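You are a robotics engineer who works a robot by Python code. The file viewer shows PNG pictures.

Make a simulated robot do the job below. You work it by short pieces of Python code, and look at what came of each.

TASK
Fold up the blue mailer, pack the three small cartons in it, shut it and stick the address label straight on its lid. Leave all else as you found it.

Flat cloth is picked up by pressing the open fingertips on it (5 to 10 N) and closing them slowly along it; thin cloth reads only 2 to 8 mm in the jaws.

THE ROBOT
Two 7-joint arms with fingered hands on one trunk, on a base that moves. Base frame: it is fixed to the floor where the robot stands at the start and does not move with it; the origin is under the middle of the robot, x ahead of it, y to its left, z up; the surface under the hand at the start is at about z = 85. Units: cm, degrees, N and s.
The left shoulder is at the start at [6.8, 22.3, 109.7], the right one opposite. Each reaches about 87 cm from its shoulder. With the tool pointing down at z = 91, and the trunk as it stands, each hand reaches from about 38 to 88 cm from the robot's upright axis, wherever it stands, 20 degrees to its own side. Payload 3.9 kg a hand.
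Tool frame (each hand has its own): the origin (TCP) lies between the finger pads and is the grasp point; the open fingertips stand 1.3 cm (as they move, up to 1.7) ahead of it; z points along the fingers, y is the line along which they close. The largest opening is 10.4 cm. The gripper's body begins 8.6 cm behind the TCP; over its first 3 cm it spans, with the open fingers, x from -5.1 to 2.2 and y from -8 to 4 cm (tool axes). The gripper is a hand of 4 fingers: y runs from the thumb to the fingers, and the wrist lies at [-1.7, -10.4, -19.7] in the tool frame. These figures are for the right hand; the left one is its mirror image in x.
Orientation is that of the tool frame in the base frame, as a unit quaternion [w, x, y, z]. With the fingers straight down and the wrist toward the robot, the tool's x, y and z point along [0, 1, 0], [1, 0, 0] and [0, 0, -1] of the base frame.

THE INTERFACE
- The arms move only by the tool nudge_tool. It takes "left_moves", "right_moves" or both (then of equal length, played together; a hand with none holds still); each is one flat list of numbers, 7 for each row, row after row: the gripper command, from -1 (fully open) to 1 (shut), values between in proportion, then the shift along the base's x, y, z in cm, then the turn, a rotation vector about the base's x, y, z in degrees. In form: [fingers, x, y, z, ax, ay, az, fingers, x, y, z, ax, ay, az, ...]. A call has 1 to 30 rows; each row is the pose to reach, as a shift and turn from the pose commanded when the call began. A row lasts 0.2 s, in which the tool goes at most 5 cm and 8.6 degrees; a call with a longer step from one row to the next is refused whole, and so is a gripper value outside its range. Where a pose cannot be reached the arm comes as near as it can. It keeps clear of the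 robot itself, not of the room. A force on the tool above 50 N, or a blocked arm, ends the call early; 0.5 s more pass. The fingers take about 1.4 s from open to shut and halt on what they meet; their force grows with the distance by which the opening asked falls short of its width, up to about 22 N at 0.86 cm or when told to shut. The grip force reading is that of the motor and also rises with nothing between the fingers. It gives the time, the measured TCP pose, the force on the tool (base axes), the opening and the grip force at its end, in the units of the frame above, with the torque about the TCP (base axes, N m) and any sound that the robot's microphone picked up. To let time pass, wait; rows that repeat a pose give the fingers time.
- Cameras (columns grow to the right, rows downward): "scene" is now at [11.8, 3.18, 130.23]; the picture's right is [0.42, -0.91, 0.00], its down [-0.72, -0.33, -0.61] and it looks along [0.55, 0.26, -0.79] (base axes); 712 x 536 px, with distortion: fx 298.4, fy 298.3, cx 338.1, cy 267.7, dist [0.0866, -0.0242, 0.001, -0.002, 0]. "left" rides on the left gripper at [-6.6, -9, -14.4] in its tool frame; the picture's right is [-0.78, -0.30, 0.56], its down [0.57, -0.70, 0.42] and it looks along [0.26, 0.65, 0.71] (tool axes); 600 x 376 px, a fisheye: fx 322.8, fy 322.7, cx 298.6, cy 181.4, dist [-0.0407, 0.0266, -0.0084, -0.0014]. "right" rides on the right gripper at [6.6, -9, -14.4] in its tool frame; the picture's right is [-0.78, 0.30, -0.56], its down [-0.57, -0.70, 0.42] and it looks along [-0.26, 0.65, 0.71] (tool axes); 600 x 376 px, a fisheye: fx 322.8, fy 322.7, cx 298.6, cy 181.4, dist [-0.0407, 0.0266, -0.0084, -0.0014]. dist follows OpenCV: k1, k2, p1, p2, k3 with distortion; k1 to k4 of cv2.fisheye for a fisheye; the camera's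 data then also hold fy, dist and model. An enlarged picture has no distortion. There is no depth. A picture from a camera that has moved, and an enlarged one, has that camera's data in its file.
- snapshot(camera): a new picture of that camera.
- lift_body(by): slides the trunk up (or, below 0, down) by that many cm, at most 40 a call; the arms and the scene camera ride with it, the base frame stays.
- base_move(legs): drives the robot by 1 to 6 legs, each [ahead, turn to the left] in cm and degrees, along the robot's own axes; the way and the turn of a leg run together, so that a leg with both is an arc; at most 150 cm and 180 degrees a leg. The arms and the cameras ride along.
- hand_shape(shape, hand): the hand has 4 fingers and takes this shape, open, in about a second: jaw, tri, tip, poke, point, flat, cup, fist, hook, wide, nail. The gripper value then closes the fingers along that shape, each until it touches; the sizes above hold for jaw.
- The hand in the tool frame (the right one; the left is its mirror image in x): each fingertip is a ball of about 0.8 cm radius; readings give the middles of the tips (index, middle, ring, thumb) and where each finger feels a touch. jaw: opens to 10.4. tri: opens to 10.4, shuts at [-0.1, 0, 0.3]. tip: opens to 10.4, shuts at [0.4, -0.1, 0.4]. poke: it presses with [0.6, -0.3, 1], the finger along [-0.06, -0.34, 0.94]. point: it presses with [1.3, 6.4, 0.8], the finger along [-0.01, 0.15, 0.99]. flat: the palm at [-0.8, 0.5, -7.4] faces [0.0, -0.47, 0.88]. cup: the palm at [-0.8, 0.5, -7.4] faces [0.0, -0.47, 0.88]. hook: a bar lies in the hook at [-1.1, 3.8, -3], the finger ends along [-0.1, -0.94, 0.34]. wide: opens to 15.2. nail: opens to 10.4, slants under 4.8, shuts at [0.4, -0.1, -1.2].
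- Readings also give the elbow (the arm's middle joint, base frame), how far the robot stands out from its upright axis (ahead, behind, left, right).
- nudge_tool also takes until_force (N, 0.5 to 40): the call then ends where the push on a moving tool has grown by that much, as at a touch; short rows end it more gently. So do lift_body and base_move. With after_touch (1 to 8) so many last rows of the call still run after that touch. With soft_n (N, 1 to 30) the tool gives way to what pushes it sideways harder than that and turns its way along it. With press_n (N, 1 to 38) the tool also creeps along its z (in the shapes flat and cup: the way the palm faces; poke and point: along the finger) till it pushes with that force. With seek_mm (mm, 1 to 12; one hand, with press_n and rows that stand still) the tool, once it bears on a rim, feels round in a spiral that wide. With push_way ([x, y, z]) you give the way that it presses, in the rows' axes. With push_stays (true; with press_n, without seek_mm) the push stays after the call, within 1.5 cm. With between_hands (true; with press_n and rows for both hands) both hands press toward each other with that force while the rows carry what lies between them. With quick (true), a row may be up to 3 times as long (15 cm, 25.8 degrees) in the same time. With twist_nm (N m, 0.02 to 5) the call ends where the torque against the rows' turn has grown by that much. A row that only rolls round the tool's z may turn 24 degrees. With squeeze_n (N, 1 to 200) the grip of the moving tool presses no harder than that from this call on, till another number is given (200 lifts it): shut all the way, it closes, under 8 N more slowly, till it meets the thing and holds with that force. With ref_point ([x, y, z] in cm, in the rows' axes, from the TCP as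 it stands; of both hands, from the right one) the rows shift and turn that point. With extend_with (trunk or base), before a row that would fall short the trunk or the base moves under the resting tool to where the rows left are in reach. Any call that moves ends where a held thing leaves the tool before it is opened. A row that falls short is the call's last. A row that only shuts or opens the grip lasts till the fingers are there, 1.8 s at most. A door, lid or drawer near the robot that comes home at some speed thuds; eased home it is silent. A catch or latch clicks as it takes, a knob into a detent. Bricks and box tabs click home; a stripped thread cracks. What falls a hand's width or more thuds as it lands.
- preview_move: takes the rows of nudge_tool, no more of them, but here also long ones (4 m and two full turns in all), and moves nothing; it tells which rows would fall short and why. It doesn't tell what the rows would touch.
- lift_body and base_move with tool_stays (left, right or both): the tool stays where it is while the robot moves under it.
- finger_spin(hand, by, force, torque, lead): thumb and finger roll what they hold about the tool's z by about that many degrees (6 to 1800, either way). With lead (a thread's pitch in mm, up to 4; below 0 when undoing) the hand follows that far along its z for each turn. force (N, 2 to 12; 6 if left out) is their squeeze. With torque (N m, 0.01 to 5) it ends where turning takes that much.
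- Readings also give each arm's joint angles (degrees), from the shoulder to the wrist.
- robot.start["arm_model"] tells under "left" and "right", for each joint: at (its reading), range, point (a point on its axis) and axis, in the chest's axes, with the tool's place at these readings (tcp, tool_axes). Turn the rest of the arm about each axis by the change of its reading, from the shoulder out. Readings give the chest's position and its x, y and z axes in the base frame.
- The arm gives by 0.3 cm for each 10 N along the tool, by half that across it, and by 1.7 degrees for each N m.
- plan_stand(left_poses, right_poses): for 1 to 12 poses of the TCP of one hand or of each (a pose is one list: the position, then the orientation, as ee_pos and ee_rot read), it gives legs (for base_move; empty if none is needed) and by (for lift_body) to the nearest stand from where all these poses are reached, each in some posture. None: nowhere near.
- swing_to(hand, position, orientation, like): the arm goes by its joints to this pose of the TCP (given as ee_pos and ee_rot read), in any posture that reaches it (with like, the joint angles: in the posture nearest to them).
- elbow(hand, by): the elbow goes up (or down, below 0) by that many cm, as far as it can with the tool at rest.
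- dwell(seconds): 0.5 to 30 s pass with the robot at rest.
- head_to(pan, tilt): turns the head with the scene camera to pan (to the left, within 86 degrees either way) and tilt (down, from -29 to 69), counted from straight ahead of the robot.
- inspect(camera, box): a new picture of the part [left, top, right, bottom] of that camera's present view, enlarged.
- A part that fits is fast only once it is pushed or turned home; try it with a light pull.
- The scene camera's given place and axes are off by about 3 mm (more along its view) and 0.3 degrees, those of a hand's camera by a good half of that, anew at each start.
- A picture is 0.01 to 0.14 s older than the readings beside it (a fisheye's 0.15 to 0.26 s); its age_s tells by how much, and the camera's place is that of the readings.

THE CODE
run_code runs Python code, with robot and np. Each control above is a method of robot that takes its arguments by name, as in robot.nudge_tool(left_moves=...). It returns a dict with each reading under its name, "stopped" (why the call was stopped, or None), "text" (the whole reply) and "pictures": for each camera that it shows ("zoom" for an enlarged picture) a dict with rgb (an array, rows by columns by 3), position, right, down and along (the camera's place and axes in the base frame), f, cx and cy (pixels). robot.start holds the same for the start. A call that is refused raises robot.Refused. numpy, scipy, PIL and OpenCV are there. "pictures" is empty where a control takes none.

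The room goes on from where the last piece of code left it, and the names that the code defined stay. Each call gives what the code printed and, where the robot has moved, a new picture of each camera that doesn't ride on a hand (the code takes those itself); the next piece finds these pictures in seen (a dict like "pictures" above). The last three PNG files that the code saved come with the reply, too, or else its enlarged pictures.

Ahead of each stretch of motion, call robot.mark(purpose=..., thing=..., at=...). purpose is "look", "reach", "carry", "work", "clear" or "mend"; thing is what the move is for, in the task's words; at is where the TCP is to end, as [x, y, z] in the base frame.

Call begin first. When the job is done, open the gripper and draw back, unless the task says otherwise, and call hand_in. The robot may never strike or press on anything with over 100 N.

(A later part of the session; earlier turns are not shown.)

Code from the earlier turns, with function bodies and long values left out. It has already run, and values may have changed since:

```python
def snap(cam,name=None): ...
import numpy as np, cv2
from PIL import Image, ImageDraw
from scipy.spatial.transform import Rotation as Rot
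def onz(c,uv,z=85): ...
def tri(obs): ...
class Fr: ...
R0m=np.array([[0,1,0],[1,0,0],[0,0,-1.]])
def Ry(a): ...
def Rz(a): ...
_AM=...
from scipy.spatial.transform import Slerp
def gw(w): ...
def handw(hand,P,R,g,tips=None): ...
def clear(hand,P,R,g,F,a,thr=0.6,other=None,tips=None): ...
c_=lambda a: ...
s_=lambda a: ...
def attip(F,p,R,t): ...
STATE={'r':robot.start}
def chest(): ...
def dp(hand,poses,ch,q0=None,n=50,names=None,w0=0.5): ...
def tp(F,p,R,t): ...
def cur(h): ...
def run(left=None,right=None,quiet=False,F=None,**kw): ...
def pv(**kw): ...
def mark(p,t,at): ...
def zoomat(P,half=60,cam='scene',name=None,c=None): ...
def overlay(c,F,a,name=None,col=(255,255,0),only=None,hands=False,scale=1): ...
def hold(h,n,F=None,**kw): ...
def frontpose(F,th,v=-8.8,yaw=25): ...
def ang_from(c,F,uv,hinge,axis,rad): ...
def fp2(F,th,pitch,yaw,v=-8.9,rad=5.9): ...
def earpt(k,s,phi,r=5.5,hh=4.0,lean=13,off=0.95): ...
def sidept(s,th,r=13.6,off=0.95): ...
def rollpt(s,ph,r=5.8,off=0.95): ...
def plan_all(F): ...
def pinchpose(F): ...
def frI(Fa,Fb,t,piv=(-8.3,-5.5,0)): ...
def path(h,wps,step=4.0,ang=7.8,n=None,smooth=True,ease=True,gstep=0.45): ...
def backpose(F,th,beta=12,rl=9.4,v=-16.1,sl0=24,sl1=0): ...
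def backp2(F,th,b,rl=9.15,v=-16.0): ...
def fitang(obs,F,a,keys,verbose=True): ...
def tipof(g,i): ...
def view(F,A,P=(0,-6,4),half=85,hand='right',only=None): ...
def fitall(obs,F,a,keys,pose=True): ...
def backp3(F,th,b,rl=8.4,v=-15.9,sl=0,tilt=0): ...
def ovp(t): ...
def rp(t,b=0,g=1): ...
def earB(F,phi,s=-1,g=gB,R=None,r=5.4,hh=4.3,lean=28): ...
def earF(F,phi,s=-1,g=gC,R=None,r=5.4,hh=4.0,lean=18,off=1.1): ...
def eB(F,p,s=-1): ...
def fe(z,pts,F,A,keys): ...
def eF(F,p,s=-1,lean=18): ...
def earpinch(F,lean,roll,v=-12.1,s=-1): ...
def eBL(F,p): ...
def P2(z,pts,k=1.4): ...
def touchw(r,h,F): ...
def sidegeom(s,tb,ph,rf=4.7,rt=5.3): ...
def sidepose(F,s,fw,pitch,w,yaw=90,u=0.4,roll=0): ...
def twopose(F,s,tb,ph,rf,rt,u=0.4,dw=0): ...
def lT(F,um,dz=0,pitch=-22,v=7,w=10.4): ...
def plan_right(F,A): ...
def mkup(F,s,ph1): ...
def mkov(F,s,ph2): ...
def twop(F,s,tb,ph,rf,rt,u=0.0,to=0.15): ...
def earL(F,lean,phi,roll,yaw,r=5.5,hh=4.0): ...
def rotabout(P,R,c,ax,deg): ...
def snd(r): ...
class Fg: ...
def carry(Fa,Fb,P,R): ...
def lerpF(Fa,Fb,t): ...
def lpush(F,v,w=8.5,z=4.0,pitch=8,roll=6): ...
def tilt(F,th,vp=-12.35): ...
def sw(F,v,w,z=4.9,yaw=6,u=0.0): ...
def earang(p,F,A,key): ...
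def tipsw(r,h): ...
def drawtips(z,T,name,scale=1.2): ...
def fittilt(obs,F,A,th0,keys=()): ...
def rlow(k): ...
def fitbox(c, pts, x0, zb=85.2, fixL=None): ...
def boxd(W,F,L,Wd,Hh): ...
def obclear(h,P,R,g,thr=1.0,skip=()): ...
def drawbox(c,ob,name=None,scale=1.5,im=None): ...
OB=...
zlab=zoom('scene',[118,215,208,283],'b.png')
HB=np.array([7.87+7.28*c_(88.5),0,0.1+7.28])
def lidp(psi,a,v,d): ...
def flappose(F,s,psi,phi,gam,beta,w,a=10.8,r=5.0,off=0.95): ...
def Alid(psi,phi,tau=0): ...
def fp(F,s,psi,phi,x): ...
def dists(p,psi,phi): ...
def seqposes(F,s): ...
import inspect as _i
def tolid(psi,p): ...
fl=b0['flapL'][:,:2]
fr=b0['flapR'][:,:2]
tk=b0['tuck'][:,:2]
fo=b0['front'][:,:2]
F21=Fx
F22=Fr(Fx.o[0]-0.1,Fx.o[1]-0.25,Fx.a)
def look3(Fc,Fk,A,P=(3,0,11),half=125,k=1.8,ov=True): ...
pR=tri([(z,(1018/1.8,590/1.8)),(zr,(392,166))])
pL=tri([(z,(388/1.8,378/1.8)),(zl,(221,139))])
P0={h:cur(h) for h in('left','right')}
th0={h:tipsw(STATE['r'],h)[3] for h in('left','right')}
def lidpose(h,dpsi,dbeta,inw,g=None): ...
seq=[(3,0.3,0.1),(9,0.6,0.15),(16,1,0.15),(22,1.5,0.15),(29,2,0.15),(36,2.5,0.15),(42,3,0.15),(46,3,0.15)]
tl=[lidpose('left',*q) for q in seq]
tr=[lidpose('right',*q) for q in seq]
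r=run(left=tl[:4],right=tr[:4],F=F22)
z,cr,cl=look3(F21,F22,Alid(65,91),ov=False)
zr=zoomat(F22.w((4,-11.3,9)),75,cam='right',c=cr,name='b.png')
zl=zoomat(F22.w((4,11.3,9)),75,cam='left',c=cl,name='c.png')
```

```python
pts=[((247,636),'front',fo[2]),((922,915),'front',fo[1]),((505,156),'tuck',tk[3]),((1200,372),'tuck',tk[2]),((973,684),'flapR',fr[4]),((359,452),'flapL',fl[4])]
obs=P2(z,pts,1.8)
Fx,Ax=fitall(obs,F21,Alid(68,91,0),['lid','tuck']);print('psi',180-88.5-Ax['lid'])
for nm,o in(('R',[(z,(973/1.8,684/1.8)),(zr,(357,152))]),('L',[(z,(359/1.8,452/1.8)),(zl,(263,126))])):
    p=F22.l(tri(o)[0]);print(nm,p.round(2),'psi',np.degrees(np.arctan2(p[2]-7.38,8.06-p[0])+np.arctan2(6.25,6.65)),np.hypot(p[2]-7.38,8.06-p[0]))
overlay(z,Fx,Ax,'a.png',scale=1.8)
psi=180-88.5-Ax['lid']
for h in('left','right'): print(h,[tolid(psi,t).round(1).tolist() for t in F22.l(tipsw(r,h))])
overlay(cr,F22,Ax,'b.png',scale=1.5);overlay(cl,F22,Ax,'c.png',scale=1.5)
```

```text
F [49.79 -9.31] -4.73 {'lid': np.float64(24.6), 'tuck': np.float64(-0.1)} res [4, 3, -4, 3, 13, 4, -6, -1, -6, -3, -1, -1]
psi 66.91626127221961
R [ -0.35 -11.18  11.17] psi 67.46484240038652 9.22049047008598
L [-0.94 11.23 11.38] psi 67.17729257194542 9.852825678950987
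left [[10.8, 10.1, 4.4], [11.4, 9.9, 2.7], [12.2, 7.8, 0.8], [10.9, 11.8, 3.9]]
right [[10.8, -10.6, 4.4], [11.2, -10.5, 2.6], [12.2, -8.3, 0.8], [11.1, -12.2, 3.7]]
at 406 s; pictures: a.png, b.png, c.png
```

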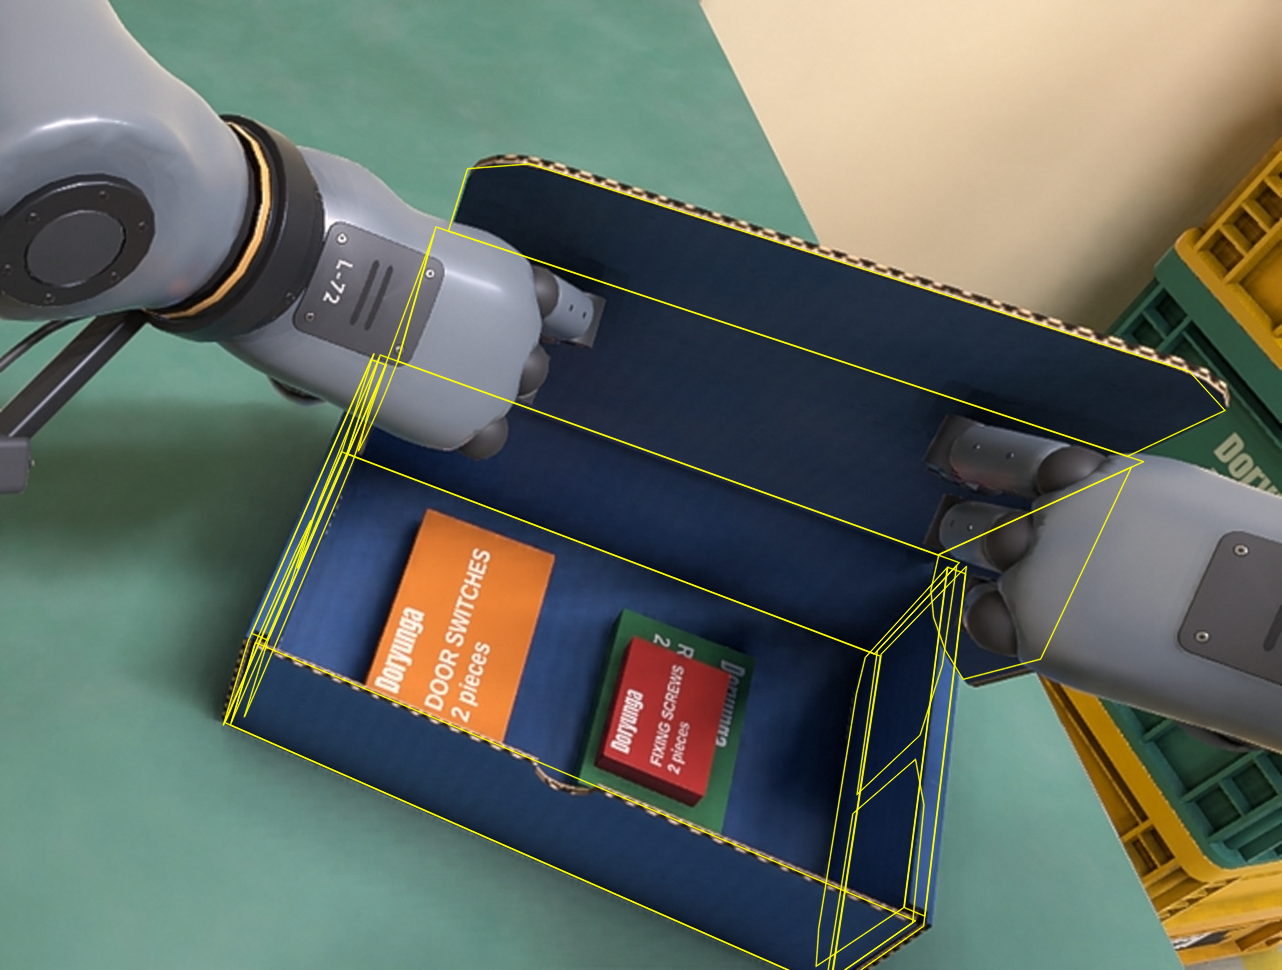

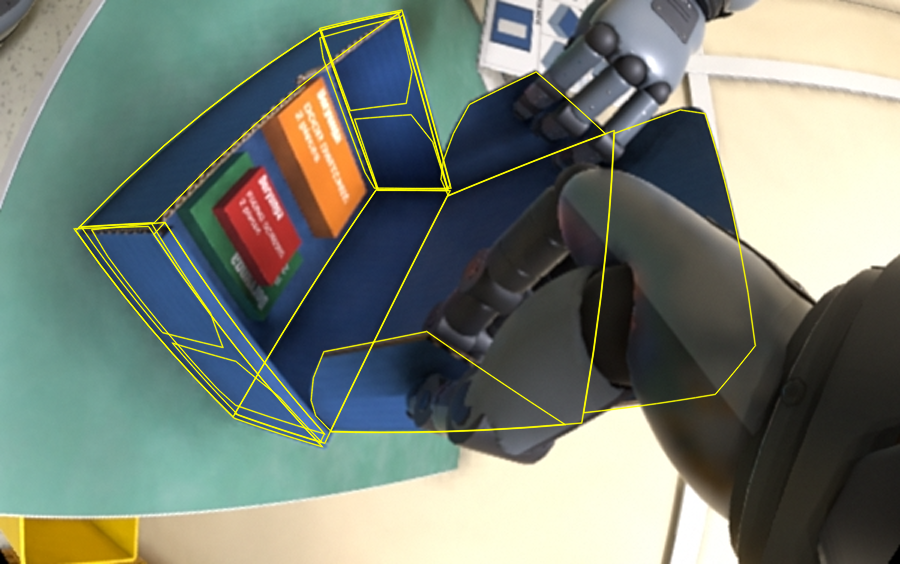

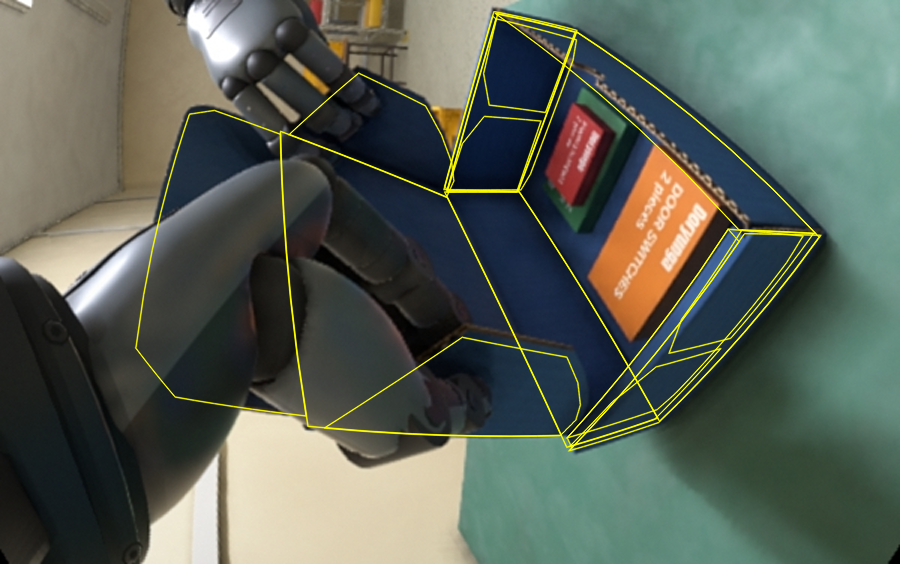

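```python
seq2=[(24,1.6,0.15,0.3),(30,2,0.15,0.35),(37,2.5,0.15,0.35),(43,3,0.15,0.35),(47,3,0.15,0.35)]
tl=[lidpose('left',q[0],q[1],q[2],1) for q in seq2];tr=[lidpose('right',q[0],q[1],q[3],1) for q in seq2]
r=run(left=tl,right=tr,F=F22,squeeze_n=14);snd(r)
z,cr,cl=look3(F21,F22,Alid(42,91),ov=False)
zr=zoomat(F22.w((2,-11.3,9)),85,cam='right',c=cr,name='b.png')
zl=zoomat(F22.w((2,11.3,9)),85,cam='left',c=cl,name='c.png')
```

```text
t 407.2 stopped None {}
left pos [48.14, 1.15, 96.96] [-2.78 10.62 11.96] err [0.   0.09 0.19] aerr 0.2 F [0.3, 3.6, 2.4] w 0.23 gf 14.7 q [105, 46, -145, 124, -45, -56, 80] {'left_touch': [[-0.71, -0.34, 0.31], [1.05, -0.39, 0.23], None, [0.08, -0.63, 0.26]]}
right pos [46.44, -20.0, 96.95] [ -2.68 -10.6   11.95] err [ 0.08 -0.05  0.16] aerr 0.4 F [-1.0, -1.7, 1.1] w 0.26 gf 14.2 q [-28, 53, -17, 141, 24, -20, -62] {'right_touch': [[0.7, -0.39, 0.26], [-1.1, -0.48, 0.26], None, [-0.14, -0.67, 0.22]]}
[]
at 407 s; pictures: scene, a.png, b.png, c.png
```

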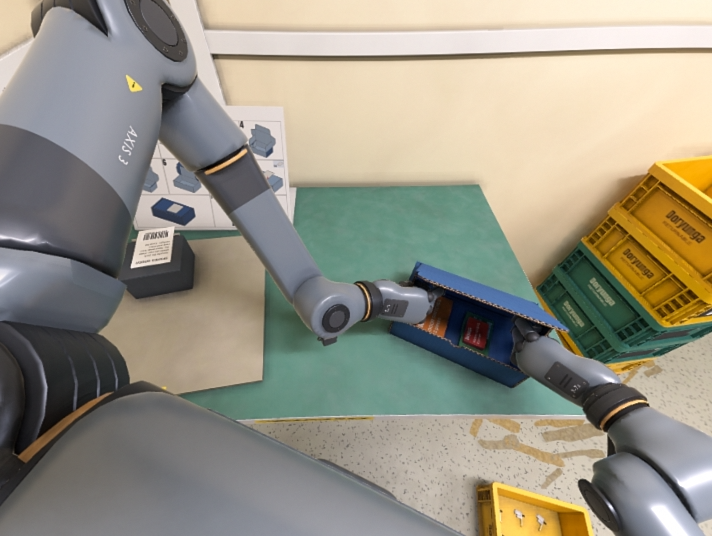

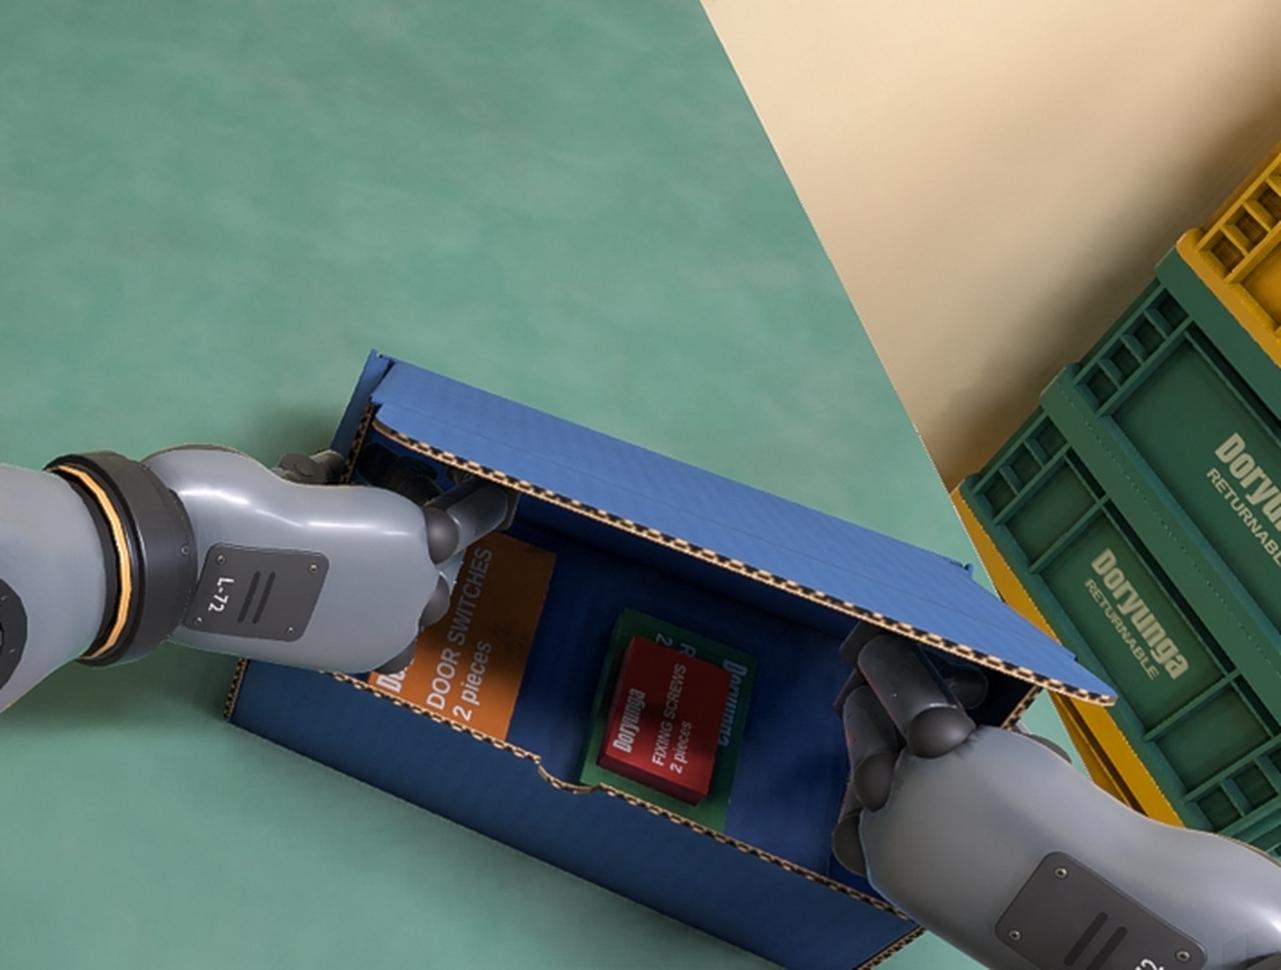

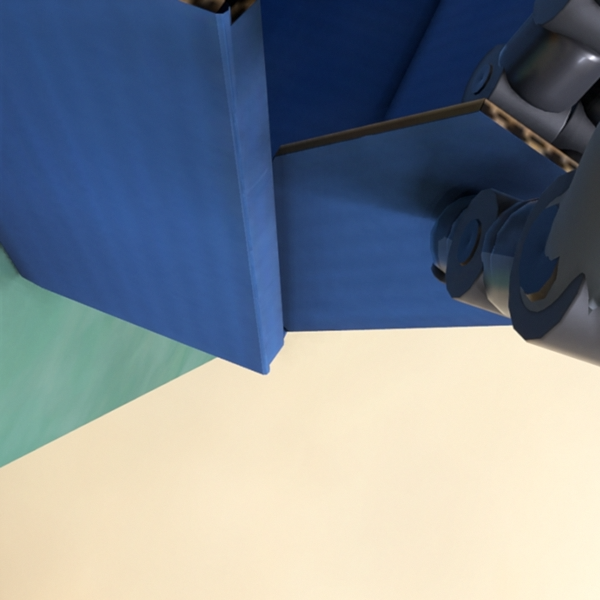

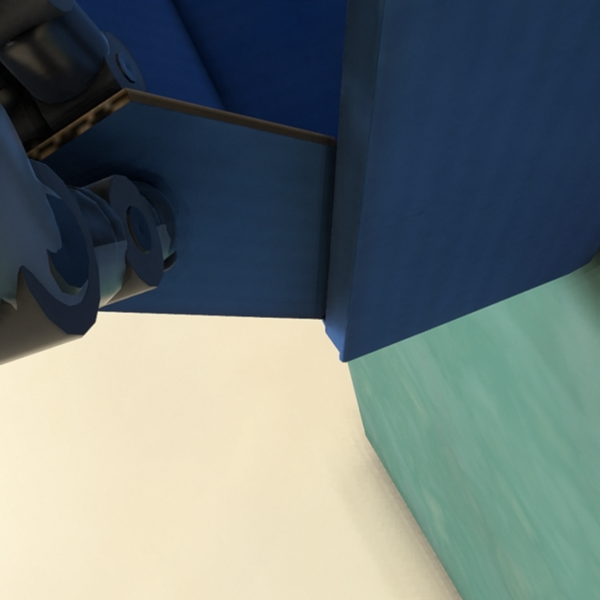

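```python
Image.fromarray(zlab['rgb']).resize((1000,1000),Image.LANCZOS).save('a.png')
S=snap('scene')
print(OB.keys());print(OB['disp'])
cr=snap('right','b.png');cl=snap('left','c.png')
```

```text
dict_keys(['disp', 'green', 'red', 'orange'])
(<Fr object at 0x7f04f8da0650>, 11, 13, 7.05)
at 407 s; pictures: a.png, b.png, c.png
```

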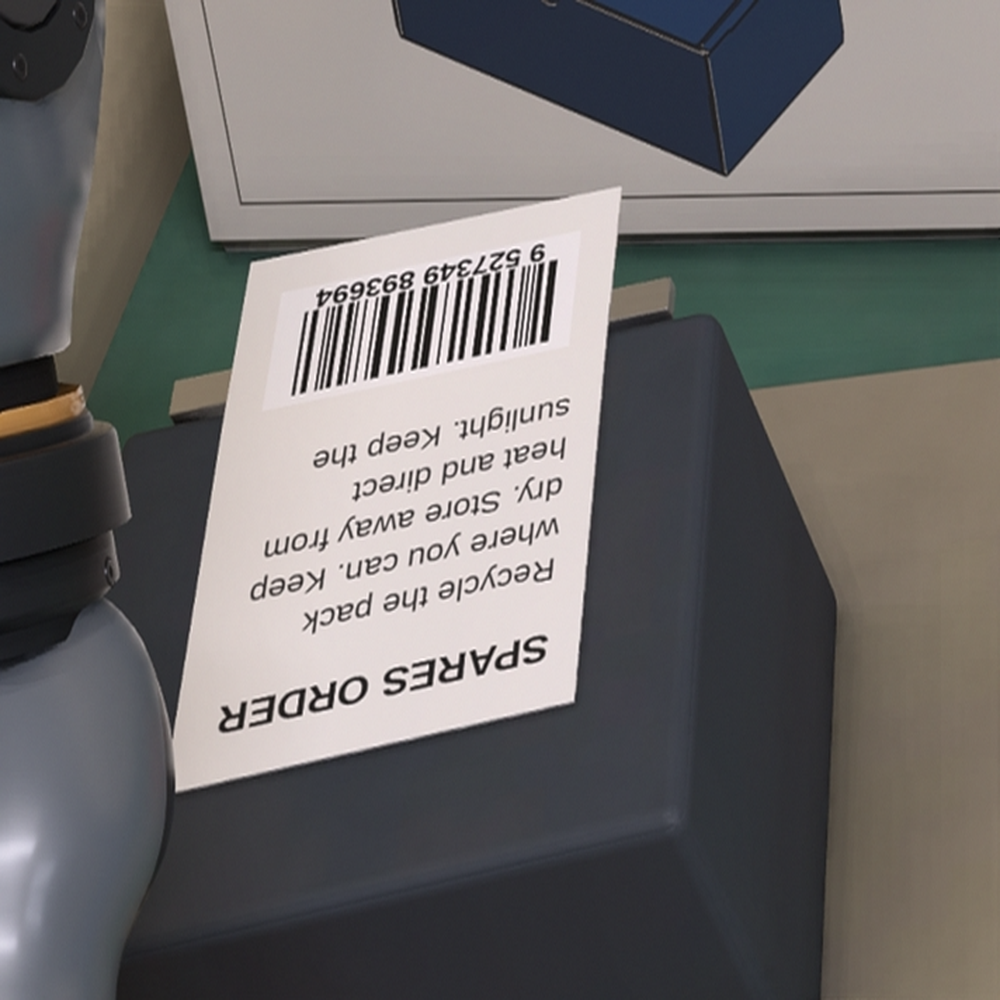

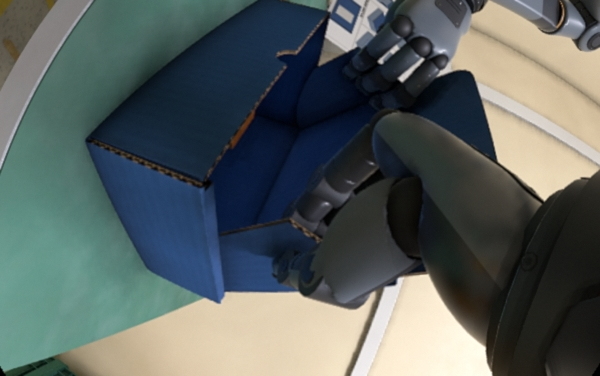

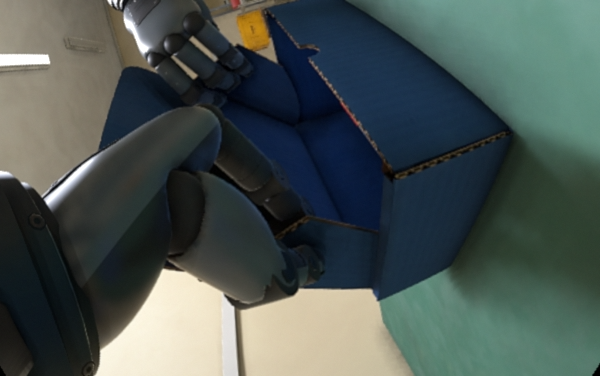

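```python
print(_AM['left'][3].tolist()); print(_AM['right'][3].tolist())
F23=Fr(*F22.w((0,-0.1,0))[:2],F22.a)
def anchor(F,s,tilt=15,yaw=0,roll=0,dv=0,dz=0,du=0):
    zt=np.array([0,-s*c_(tilt),-s_(tilt)]);yt=np.array([1.,0,0]);R=np.c_[np.cross(yt,zt),yt,zt]
    R=F.R@Rz(s*yaw)@Ry(roll)@R
    return attip(F,(-3+du,s*(10.8+dv),8.4+dz),R,tipof(-1,3)*[-s,1,1]),R,-1
def padc(psi,tau,rho,v=0,off=0.97):
    t=np.array([-c_(psi-tau),0,s_(psi-tau)]);n=np.array([s_(psi-tau),0,c_(psi-tau)])
    return lidp(psi,15.25,v,0)+rho*t+off*n
def folder(F,s,psi,tau,rho,pitch,yaw=0,w=5.6,v=0,off=0.97):
    R=F.R@Ry(-pitch)@Rz(yaw)@R0m;g=gw(w)
    return attip(F,padc(psi,tau,rho,v,off),R,tipof(g,3)*[-s,1,1]),R,g
ch=chest();r=STATE['r']
for h,s in(('left',1),('right',-1)):
    q0=np.array(r[h+'_joints']) if h+'_joints' in r else None
    print(h,[k for k in r if 'joint' in k])
    for t in(10,20):
        print('anchor',t);dp(h,[anchor(F23,s,t)],ch,q0)
    print('folder');dp(h,[folder(F23,s,*q) for q in[(55,0,5.7,0),(45,45,5.5,12),(45,100,4.5,29),(20,102,4,29)]],ch,q0)
```

```text
[[-66.0, 170.0], [-23.0, 147.0], [-147.0, 147.0], [2.0, 144.0], [-164.0, 164.0], [-115.0, 115.0], [-172.0, 172.0]]
[[-66.0, 170.0], [-23.0, 147.0], [-147.0, 147.0], [2.0, 144.0], [-164.0, 164.0], [-115.0, 115.0], [-172.0, 172.0]]
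left ['left_joint angles', 'right_joint angles', "left joints allow a turn about the tool's z of", "right joints allow a turn about the tool's z of"]
anchor 10
0 [53, 57, -85, 87, -133, -28, -73] pen 0 [ 28.  42. 117.]
anchor 20
0 [58, 60, -87, 92, -133, -17, -76] pen 0 [ 28.  42. 119.]
folder
0 [77, 30, -67, 115, 47, -97, 89] pen 3 [ 37.  27. 123.]
1 [67, 28, -77, 126, 21, -103, 97] pen 35 [ 36.  28. 117.]
2 [55, 25, -85, 120, -11, -99, 94] pen 14 [ 33.  28. 110.]
3 [50, 24, -91, 115, -18, -96, 100] pen 0 [ 31.  28. 108.]
right ['left_joint angles', 'right_joint angles', "left joints allow a turn about the tool's z of", "right joints allow a turn about the tool's z of"]
anchor 10
0 [43, 79, -83, 89, -137, -42, -65] pen 0 [ 20. -49. 121.]
anchor 20
0 [47, 84, -84, 95, -141, -31, -66] pen 0 [ 19. -49. 124.]
folder
0 [47, 51, -42, 135, 40, -105, 76] pen 55 [ 29. -40. 115.]
1 [7, 9, -40, 138, -25, -102, 37] pen 104 [ 13. -25.  97.]
2 [-5, 18, -45, 135, -41, -74, 49] pen 53 [  6. -29.  97.]
3 [-13, 23, -47, 129, -48, -65, 60] pen 20 [  2. -31.  98.]
at 407 s; pictures: none, as the robot has not moved
```

```python
def slerpR(R1,R2,t): return Slerp([0,1],Rot.from_matrix([R1,R2]))(t).as_matrix()
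def relw(h):
    s=1 if h=='left' else -1;P,R,g=cur(h)
    return [(P-0.3*R[:,2],R,gw(2.4)),(P-3.6*R[:,2]+F23.R@[0,s*0.2,0],R,gw(2.6))]
def path_anchor(h):
    s=1 if h=='left' else -1;P,R,g=cur(h);A=anchor(F23,s,15,dv=3,dz=0.45)
    return relw(h)+[(F23.w((-6.5,s*16,14.5)),slerpR(R,A[1],0.12),gw(3)),(F23.w((-3,s*22,14)),slerpR(R,A[1],0.45),gw(5)),(F23.w((2,s*19,10.5)),slerpR(R,A[1],0.85),gw(9)),A]
def path_folder(h,yaw=0,pitch=5):
    s=1 if h=='left' else -1;P,R,g=cur(h);A=folder(F23,s,58,0,5.7,pitch,yaw,v=-s*6,off=2.5)
    return relw(h)+[(F23.w((-6.5,s*15.5,15.5)),slerpR(R,A[1],0.1),gw(3)),(F23.w((-6,s*17,23)),slerpR(R,A[1],0.35),gw(3.5)),(F23.w((-3,s*11,30)),slerpR(R,A[1],0.65),gw(4.5)),A]
for h in('left','right'):
    for nm,w in(('anchor',path_anchor(h)),('folder',path_folder(h))):
        p=path(h,w);print(h,nm,len(p));pv(**{h:p})
        for i,q in enumerate(p):
            o=set(clear(h,*q,F23,Alid(45,90),0.5)+clear(h,*q,F23,Alid(58,88),0.5))
            if o and i>1: print('  ',i,o)
```

```text
left anchor 22
left 22 ['left hand would fall short: row 10, 11, 12, 13, 14, 15, 16, 17, 18, 19, 20, 21, 22 (row 10: joint 3, 7 at its end (1 is at the shoulder); short by 0.8 cm and 6.0 degrees; another posture of the arm reaches the last pose; with extend_with the robot looks for a place from which the rows are in reach)']
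left folder 16
left 16 ['left hand would fall short: row 6, 7, 8, 9, 10, 11, 12, 13 (row 6: joint 3, 4 at its end (1 is at the shoulder); short by 2.1 cm and 7.0 degrees; another posture of the arm reaches the last pose; with extend_with the robot looks for a place from which the rows are in reach)']
   3 {'tuck/ringP 0.2'}
right anchor 22
right 22 ['every row is in reach']
right folder 16
right 16 ['right hand would fall short: row 6, 7, 8, 9, 10, 11, 12, 13, 14, 15, 16 (row 6: joint 1, 4 at its end (1 is at the shoulder); short by 0.9 cm and 3.0 degrees; another posture of the arm reaches the last pose; with extend_with the robot looks for a place from which the rows are in reach)']
   3 {'tuck/ringP 0.2'}
at 407 s; pictures: scene
```

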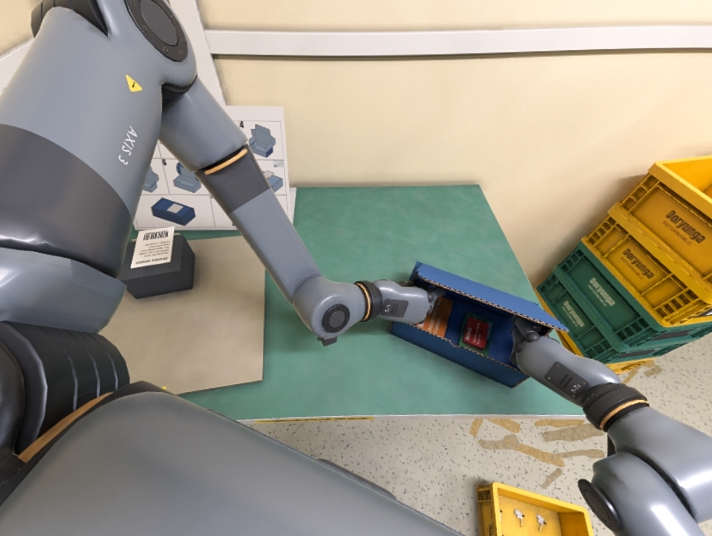

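```python
def path_folder(yaw=0,pitch=5,wp=None,psi=56):
    h='left';s=1;P,R,g=cur(h);A=folder(F23,s,psi,0,5.7,pitch,yaw,v=-6,off=2.8)
    return relw(h)+[(F23.w(p),slerpR(R,A[1],t),gw(w)) for p,t,w in wp]+[A]
for yaw in(0,-15):
  for wp in ([((-5.5,16.5,14),0.03,3),((0,20,18),0.3,3.5),((4,16,27),0.6,4),((3,5,30),0.85,5)],
           [((-5.5,16.5,14),0.03,3),((2,20,18),0.25,3.5),((6,15,26),0.55,4),((4,4,30),0.85,5)]):
    p=path('left',path_folder(yaw,5,wp));pv(left=p)
    for i,q in enumerate(p):
        o=set(clear('left',*q,F23,Alid(45,90),0.8)+clear('left',*q,F23,Alid(58,88),0.8))
        if o and i>1: print('  ',i,o)
```

```text
left 18 ['every row is in reach']
   2 {'flapL/middle 0.3'}
left 17 ['every row is in reach']
   2 {'flapL/middle 0.6', 'flapL/middle 0.7'}
left 17 ['every row is in reach']
   2 {'flapL/middle 0.3'}
left 16 ['every row is in reach']
   2 {'flapL/middle 0.6', 'flapL/middle 0.7'}
at 407 s; pictures: scene
```

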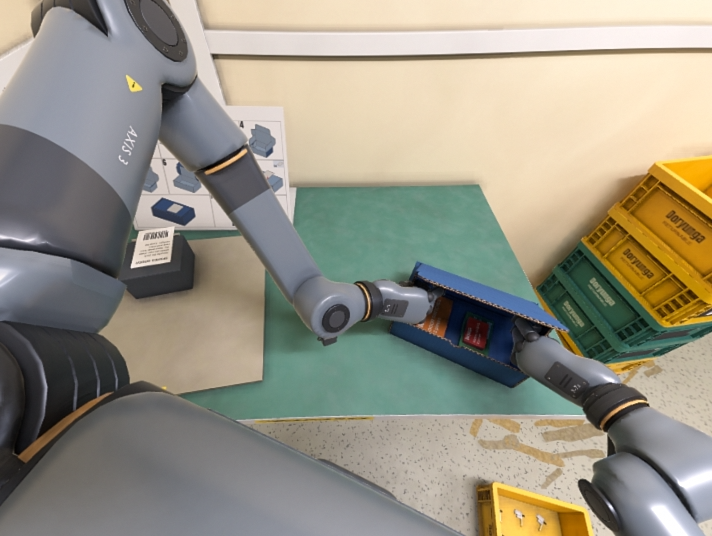

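```python
wpF=[((-6,16.5,14.3),0.03,3),((2,20,18),0.25,3.5),((6,15,26),0.55,4),((4,4,30),0.85,5)]
p=path('left',path_folder(0,5,wpF))
fseq=[folder(F23,1,*q,v=-6) for q in[(50,0,5.7,5),(45,15,5.7,8),(45,30,5.7,11),(45,45,5.5,14),(45,60,5.3,18),(45,75,5,22),(45,90,4.8,26),(45,102,4.5,29),(35,102,4.3,29),(20,102,4,29),(5,92,1.5,22)]]
pv(left=p+fseq)
Pp={h:cur(h) for h in('left','right')}
def rel(h):
    s=1 if h=='left' else -1;P,R,g=Pp[h]
    return [(P,R,gw(2.4)),(P-1.8*R[:,2],R,gw(2.5)),(P-4.3*R[:,2]+F23.R@[0,s*0.3,0],R,gw(2.6))]
mark('clear','side flaps of the lid',rel('right')[-1][0])
r=run(left=rel('left'),right=rel('right'),F=F23);snd(r)
z,cr,cl=look3(F21,F23,Alid(50,89),ov=False)
```

```text
left 28 ['left hand would fall short: row 27, 28 (row 27: the arm would meet the other arm; short by 3.3 cm and 0.0 degrees; the last pose is in reach with the trunk moved by -5.0 cm; with extend_with the robot looks for a place from which the rows are in reach)']
t 409.4 stopped None {}
left pos [44.4, 1.75, 98.68] [-6.56 11.   13.68] err [0.09 0.07 0.03] aerr 0.2 F [0.1, -0.9, 0.8] w 2.44 gf 0.2 q [100, 55, -141, 133, -45, -56, 68] {}
right pos [42.71, -19.78, 98.83] [ -6.41 -10.6   13.83] err [0.23 0.14 0.15] aerr 0.1 F [-0.6, -0.1, 0.0] w 2.72 gf 0.1 q [-37, 64, -16, 144, -6, -12, -30] {}
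[]
at 409 s; pictures: scene, a.png, b.png, c.png
```

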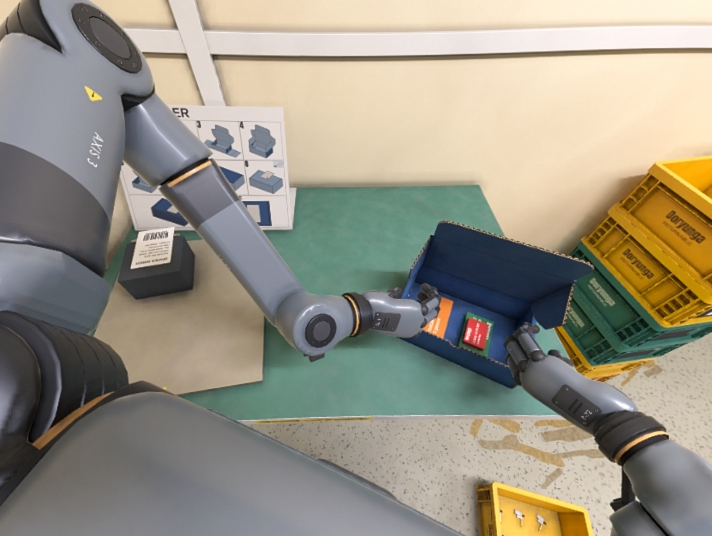

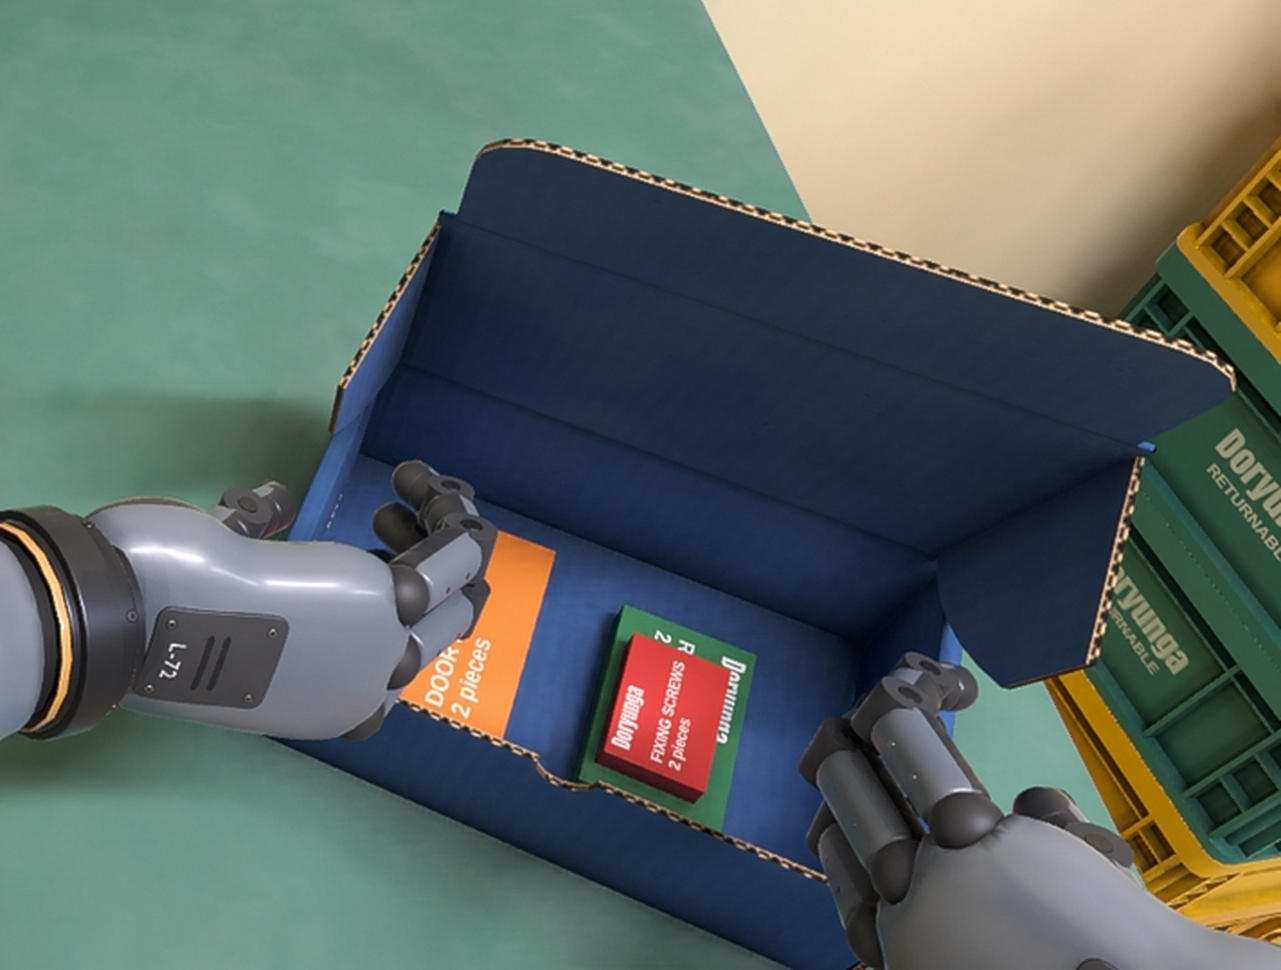

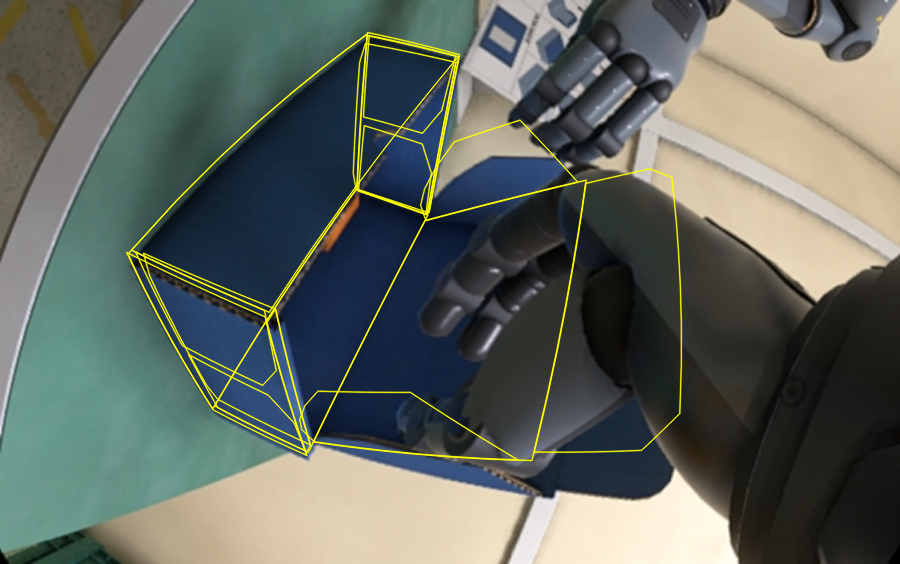

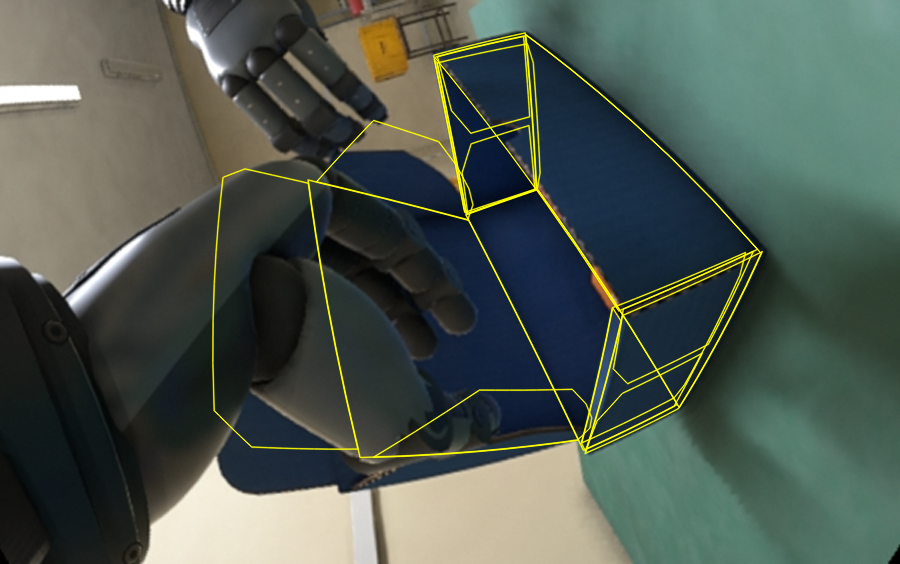

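```python
pts=[((513,141),'tuck',tk[3]),((1207,352),'tuck',tk[2]),((1010,686),'flapR',fr[4]),((1092,665),'flapR',fr[5]),((1142,458),'flapR',fr[6]),((332,432),'flapL',fl[4]),((340,388),'flapL',fl[5]),((440,222),'flapL',fl[6])]
Fx,Ax=fitall(P2(z,pts,1.8),F21,Alid(68,75,0),['lid','flapL','flapR','tuck'],pose=False);print('psi',180-88.5-Ax['lid'])
S=snap('scene')
z1=zoomat(F21.w((6,11.5,8)),22,c=S);z2=zoomat(F21.w((6,-11.5,8)),22,c=S)
z3=zoomat(F23.w((6,-11.5,8)),40,cam='right',c=cr);z4=zoomat(F23.w((6,11.5,8)),40,cam='left',c=cl)
def mosaic(zs,name,nc=2,sz=600):
    ims=[np.array(Image.fromarray(q['rgb']).resize((sz,sz))) for q in zs]
    Image.fromarray(np.vstack([np.hstack(ims[i:i+nc]) for i in range(0,len(ims),nc)])).save(name)
mosaic([z1,z2,z4,z3],'b.png');overlay(z,F21,Ax,'a.png',scale=1.8)
```

```text
F [50.11 -9.42] -4.87 {'lid': np.float64(24.4), 'flapL': np.float64(80.2), 'flapR': np.float64(78.1), 'tuck': np.float64(-2.5)} res [13, 3, -6, 0, 0, -1, 0, -1, -4, 0, 1, -2, 1, -1, -2, 2]
psi 67.05096265477738
at 409 s; pictures: b.png, a.png
```

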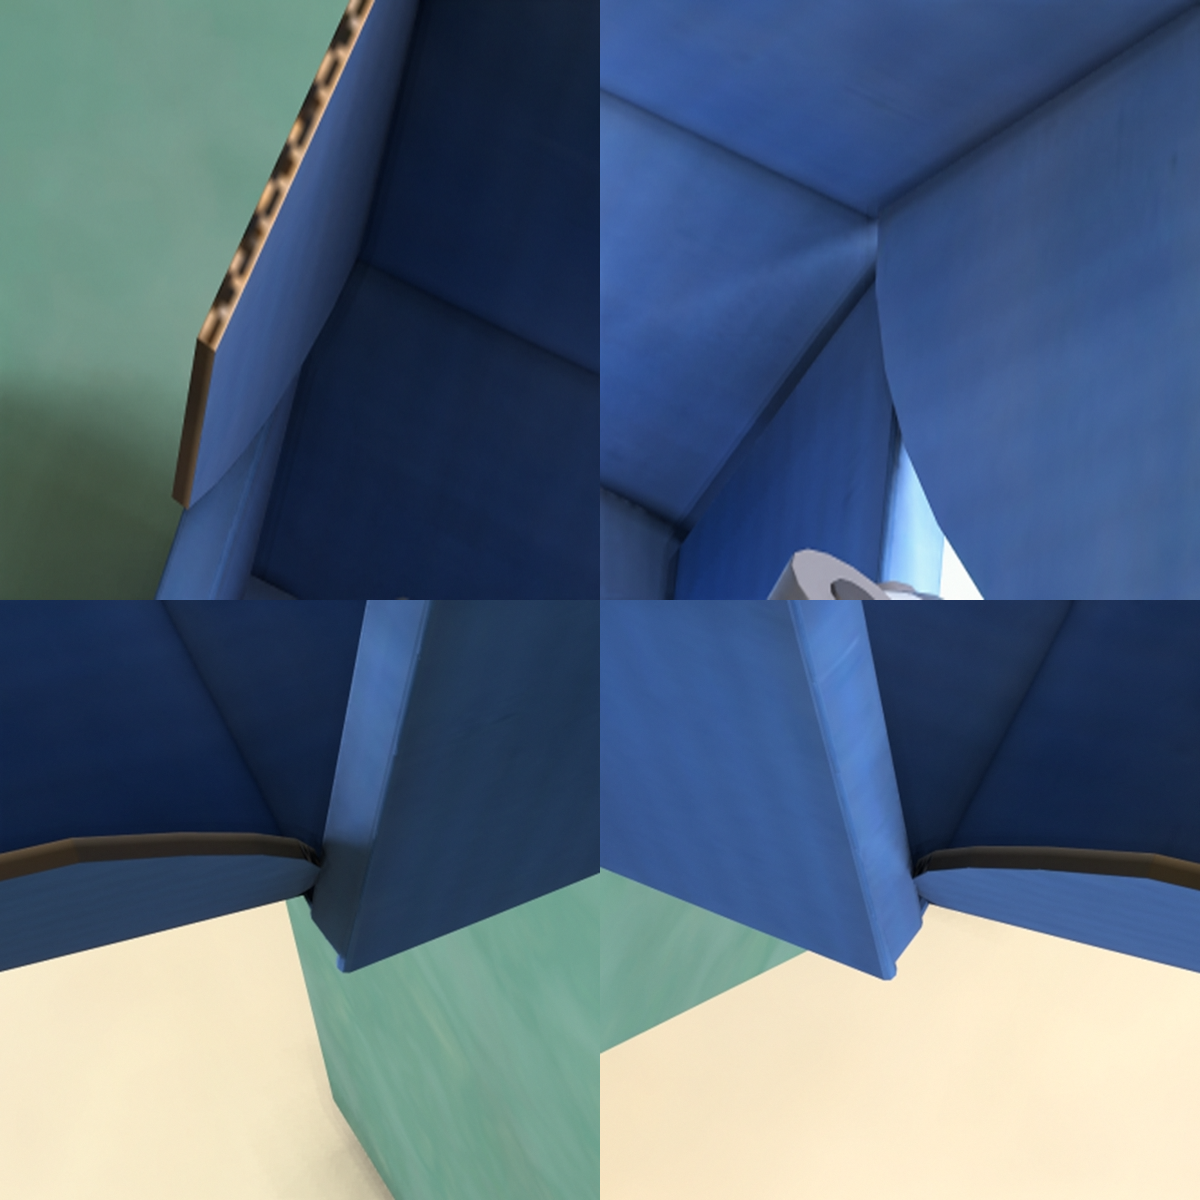

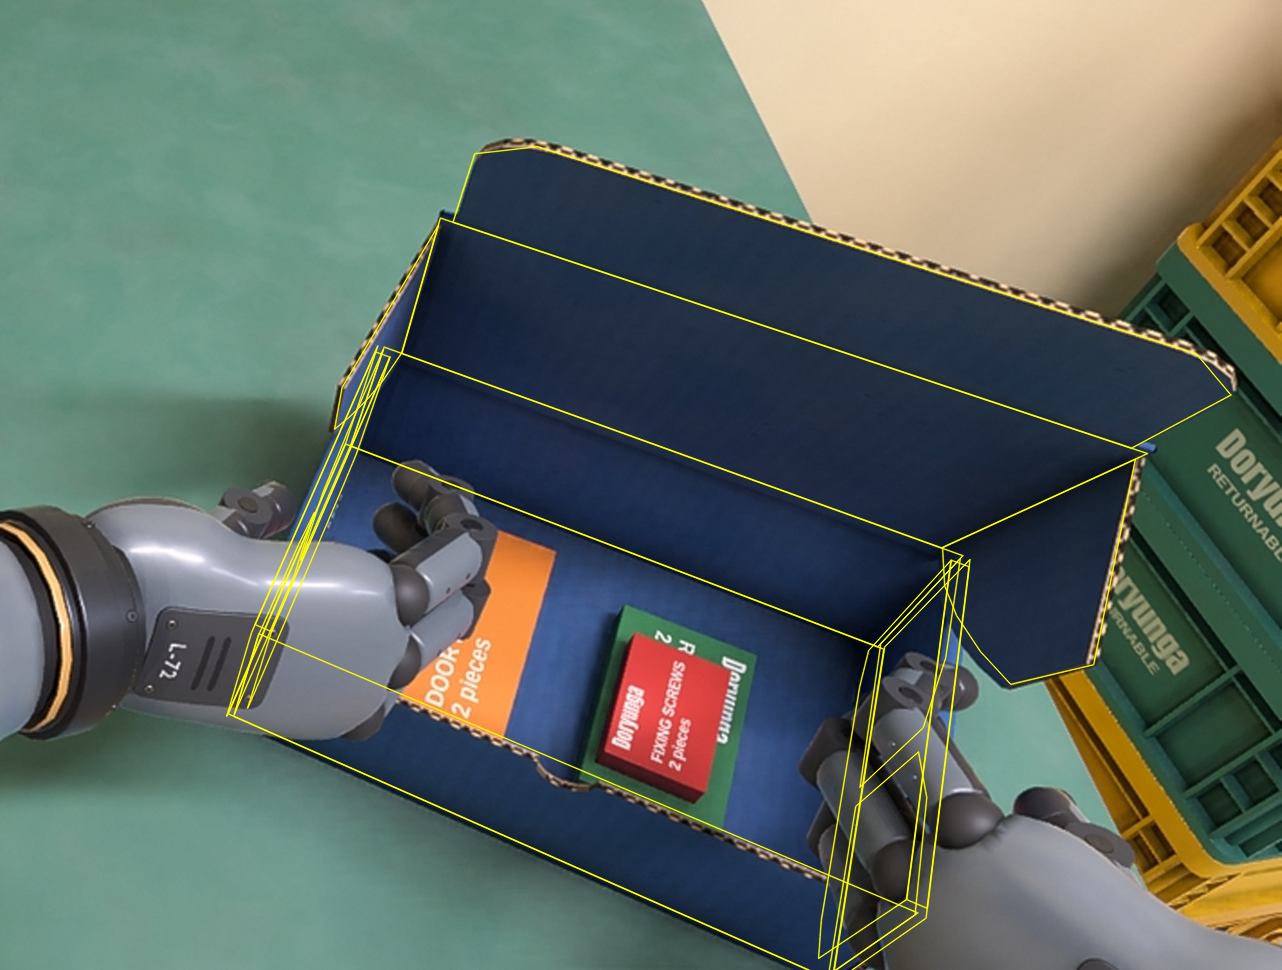

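```python
Acur=Ax
P,R,g=cur('right');A=anchor(F23,-1,15,dv=3,dz=0.45,du=0.3)
wR=[(F23.w((-6.8,-16,14.5)),slerpR(R,A[1],0.12),gw(3)),(F23.w((-3,-21,14)),slerpR(R,A[1],0.45),gw(5)),(F23.w((2,-18,10.5)),slerpR(R,A[1],0.85),gw(9.5)),A]
pR=path('right',wR)
P,R,g=cur('left');B=folder(F23,1,67,0,5.2,3,0,v=-6,off=2.2)
wL=[(F23.w((-5.5,16.5,14.5)),slerpR(R,B[1],0.03),gw(3)),(F23.w((2,20.5,18.5)),slerpR(R,B[1],0.25),gw(3.5)),(F23.w((7.5,16,26)),slerpR(R,B[1],0.55),gw(4)),(F23.w((7.8,5,28)),slerpR(R,B[1],0.85),gw(5)),B]
pL=path('left',wL,n=len(pR))
print(len(pR),F23.l(B[0]));pv(left=pL,right=pR)
for h,p in(('left',pL),('right',pR)):
    for i,q in enumerate(p):
        o=clear(h,*q,F23,Acur,1.0,other=handw('right',*pR[i]) if h=='left' else None)
        if o: print(h,i,o)
print(clear('right',*anchor(F23,-1,15,dv=0,dz=0.45,du=0.3),F23,Acur,1.0))
```

```text
20 [ 5.7263196  -6.         27.44680183]
left 20 ['every row is in reach']
right 20 ['every row is in reach']
['back/middleM 0.0', 'lid/middleM 0.2', 'earBR/middleM 0.2', 'flapR/middleM 0.2', 'sideR/middleM 0.1', 'spineR/middleM 0.3', 'innerR/middleM 0.4']
at 409 s; pictures: scene
```

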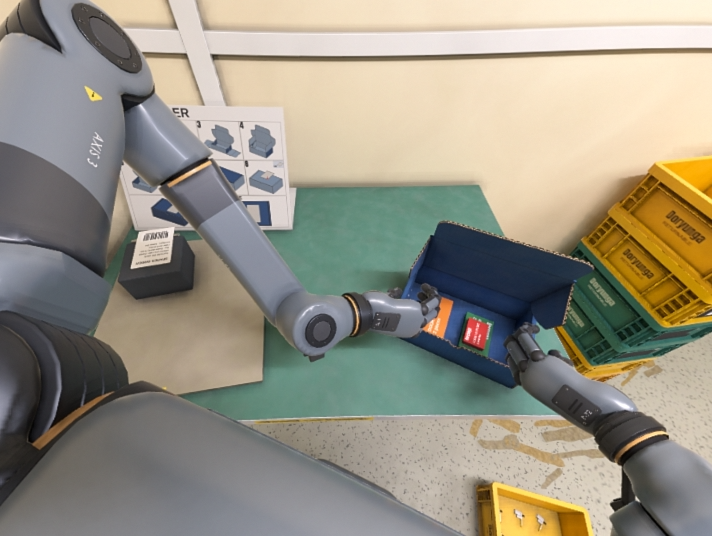

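```python
mark('reach','front tuck of the lid and the right wall of the mailer',B[0])
r=run(left=pL,right=pR,F=F23)
for h in('left','right'): print(h,F23.l(tipsw(r,h)).round(2))
z,cr,cl=look3(F21,F23,Acur,P=(3,-4,12),ov=True)
```

```text
t 414.1 stopped None {}
left pos [55.17, -16.13, 112.57] [ 5.69 -5.9  27.57] err [-0.03  0.1   0.12] aerr 0.2 F [0.4, -0.3, -0.5] w 5.52 gf 0.1 q [118, 26, -99, 100, 74, -66, 101] {}
right pos [52.25, -23.8, 93.87] [  3.43 -13.79   8.87] err [ 0.14  0.09 -0.01] aerr 0.5 F [-0.1, -1.0, -0.6] w 9.37 gf 0.0 q [11, 78, -55, 102, 32, 31, 106] {}
left [[ 9.16 -6.9  27.39]
 [ 9.18 -4.8  27.32]
 [ 9.27 -2.51 27.8 ]
 [ 2.18 -5.88 27.08]]
right [[  9.35 -13.21   9.93]
 [  9.4  -13.7    7.75]
 [  9.44 -14.56   5.43]
 [ -2.58 -13.72   8.87]]
at 415 s; pictures: scene, a.png, b.png, c.png
```

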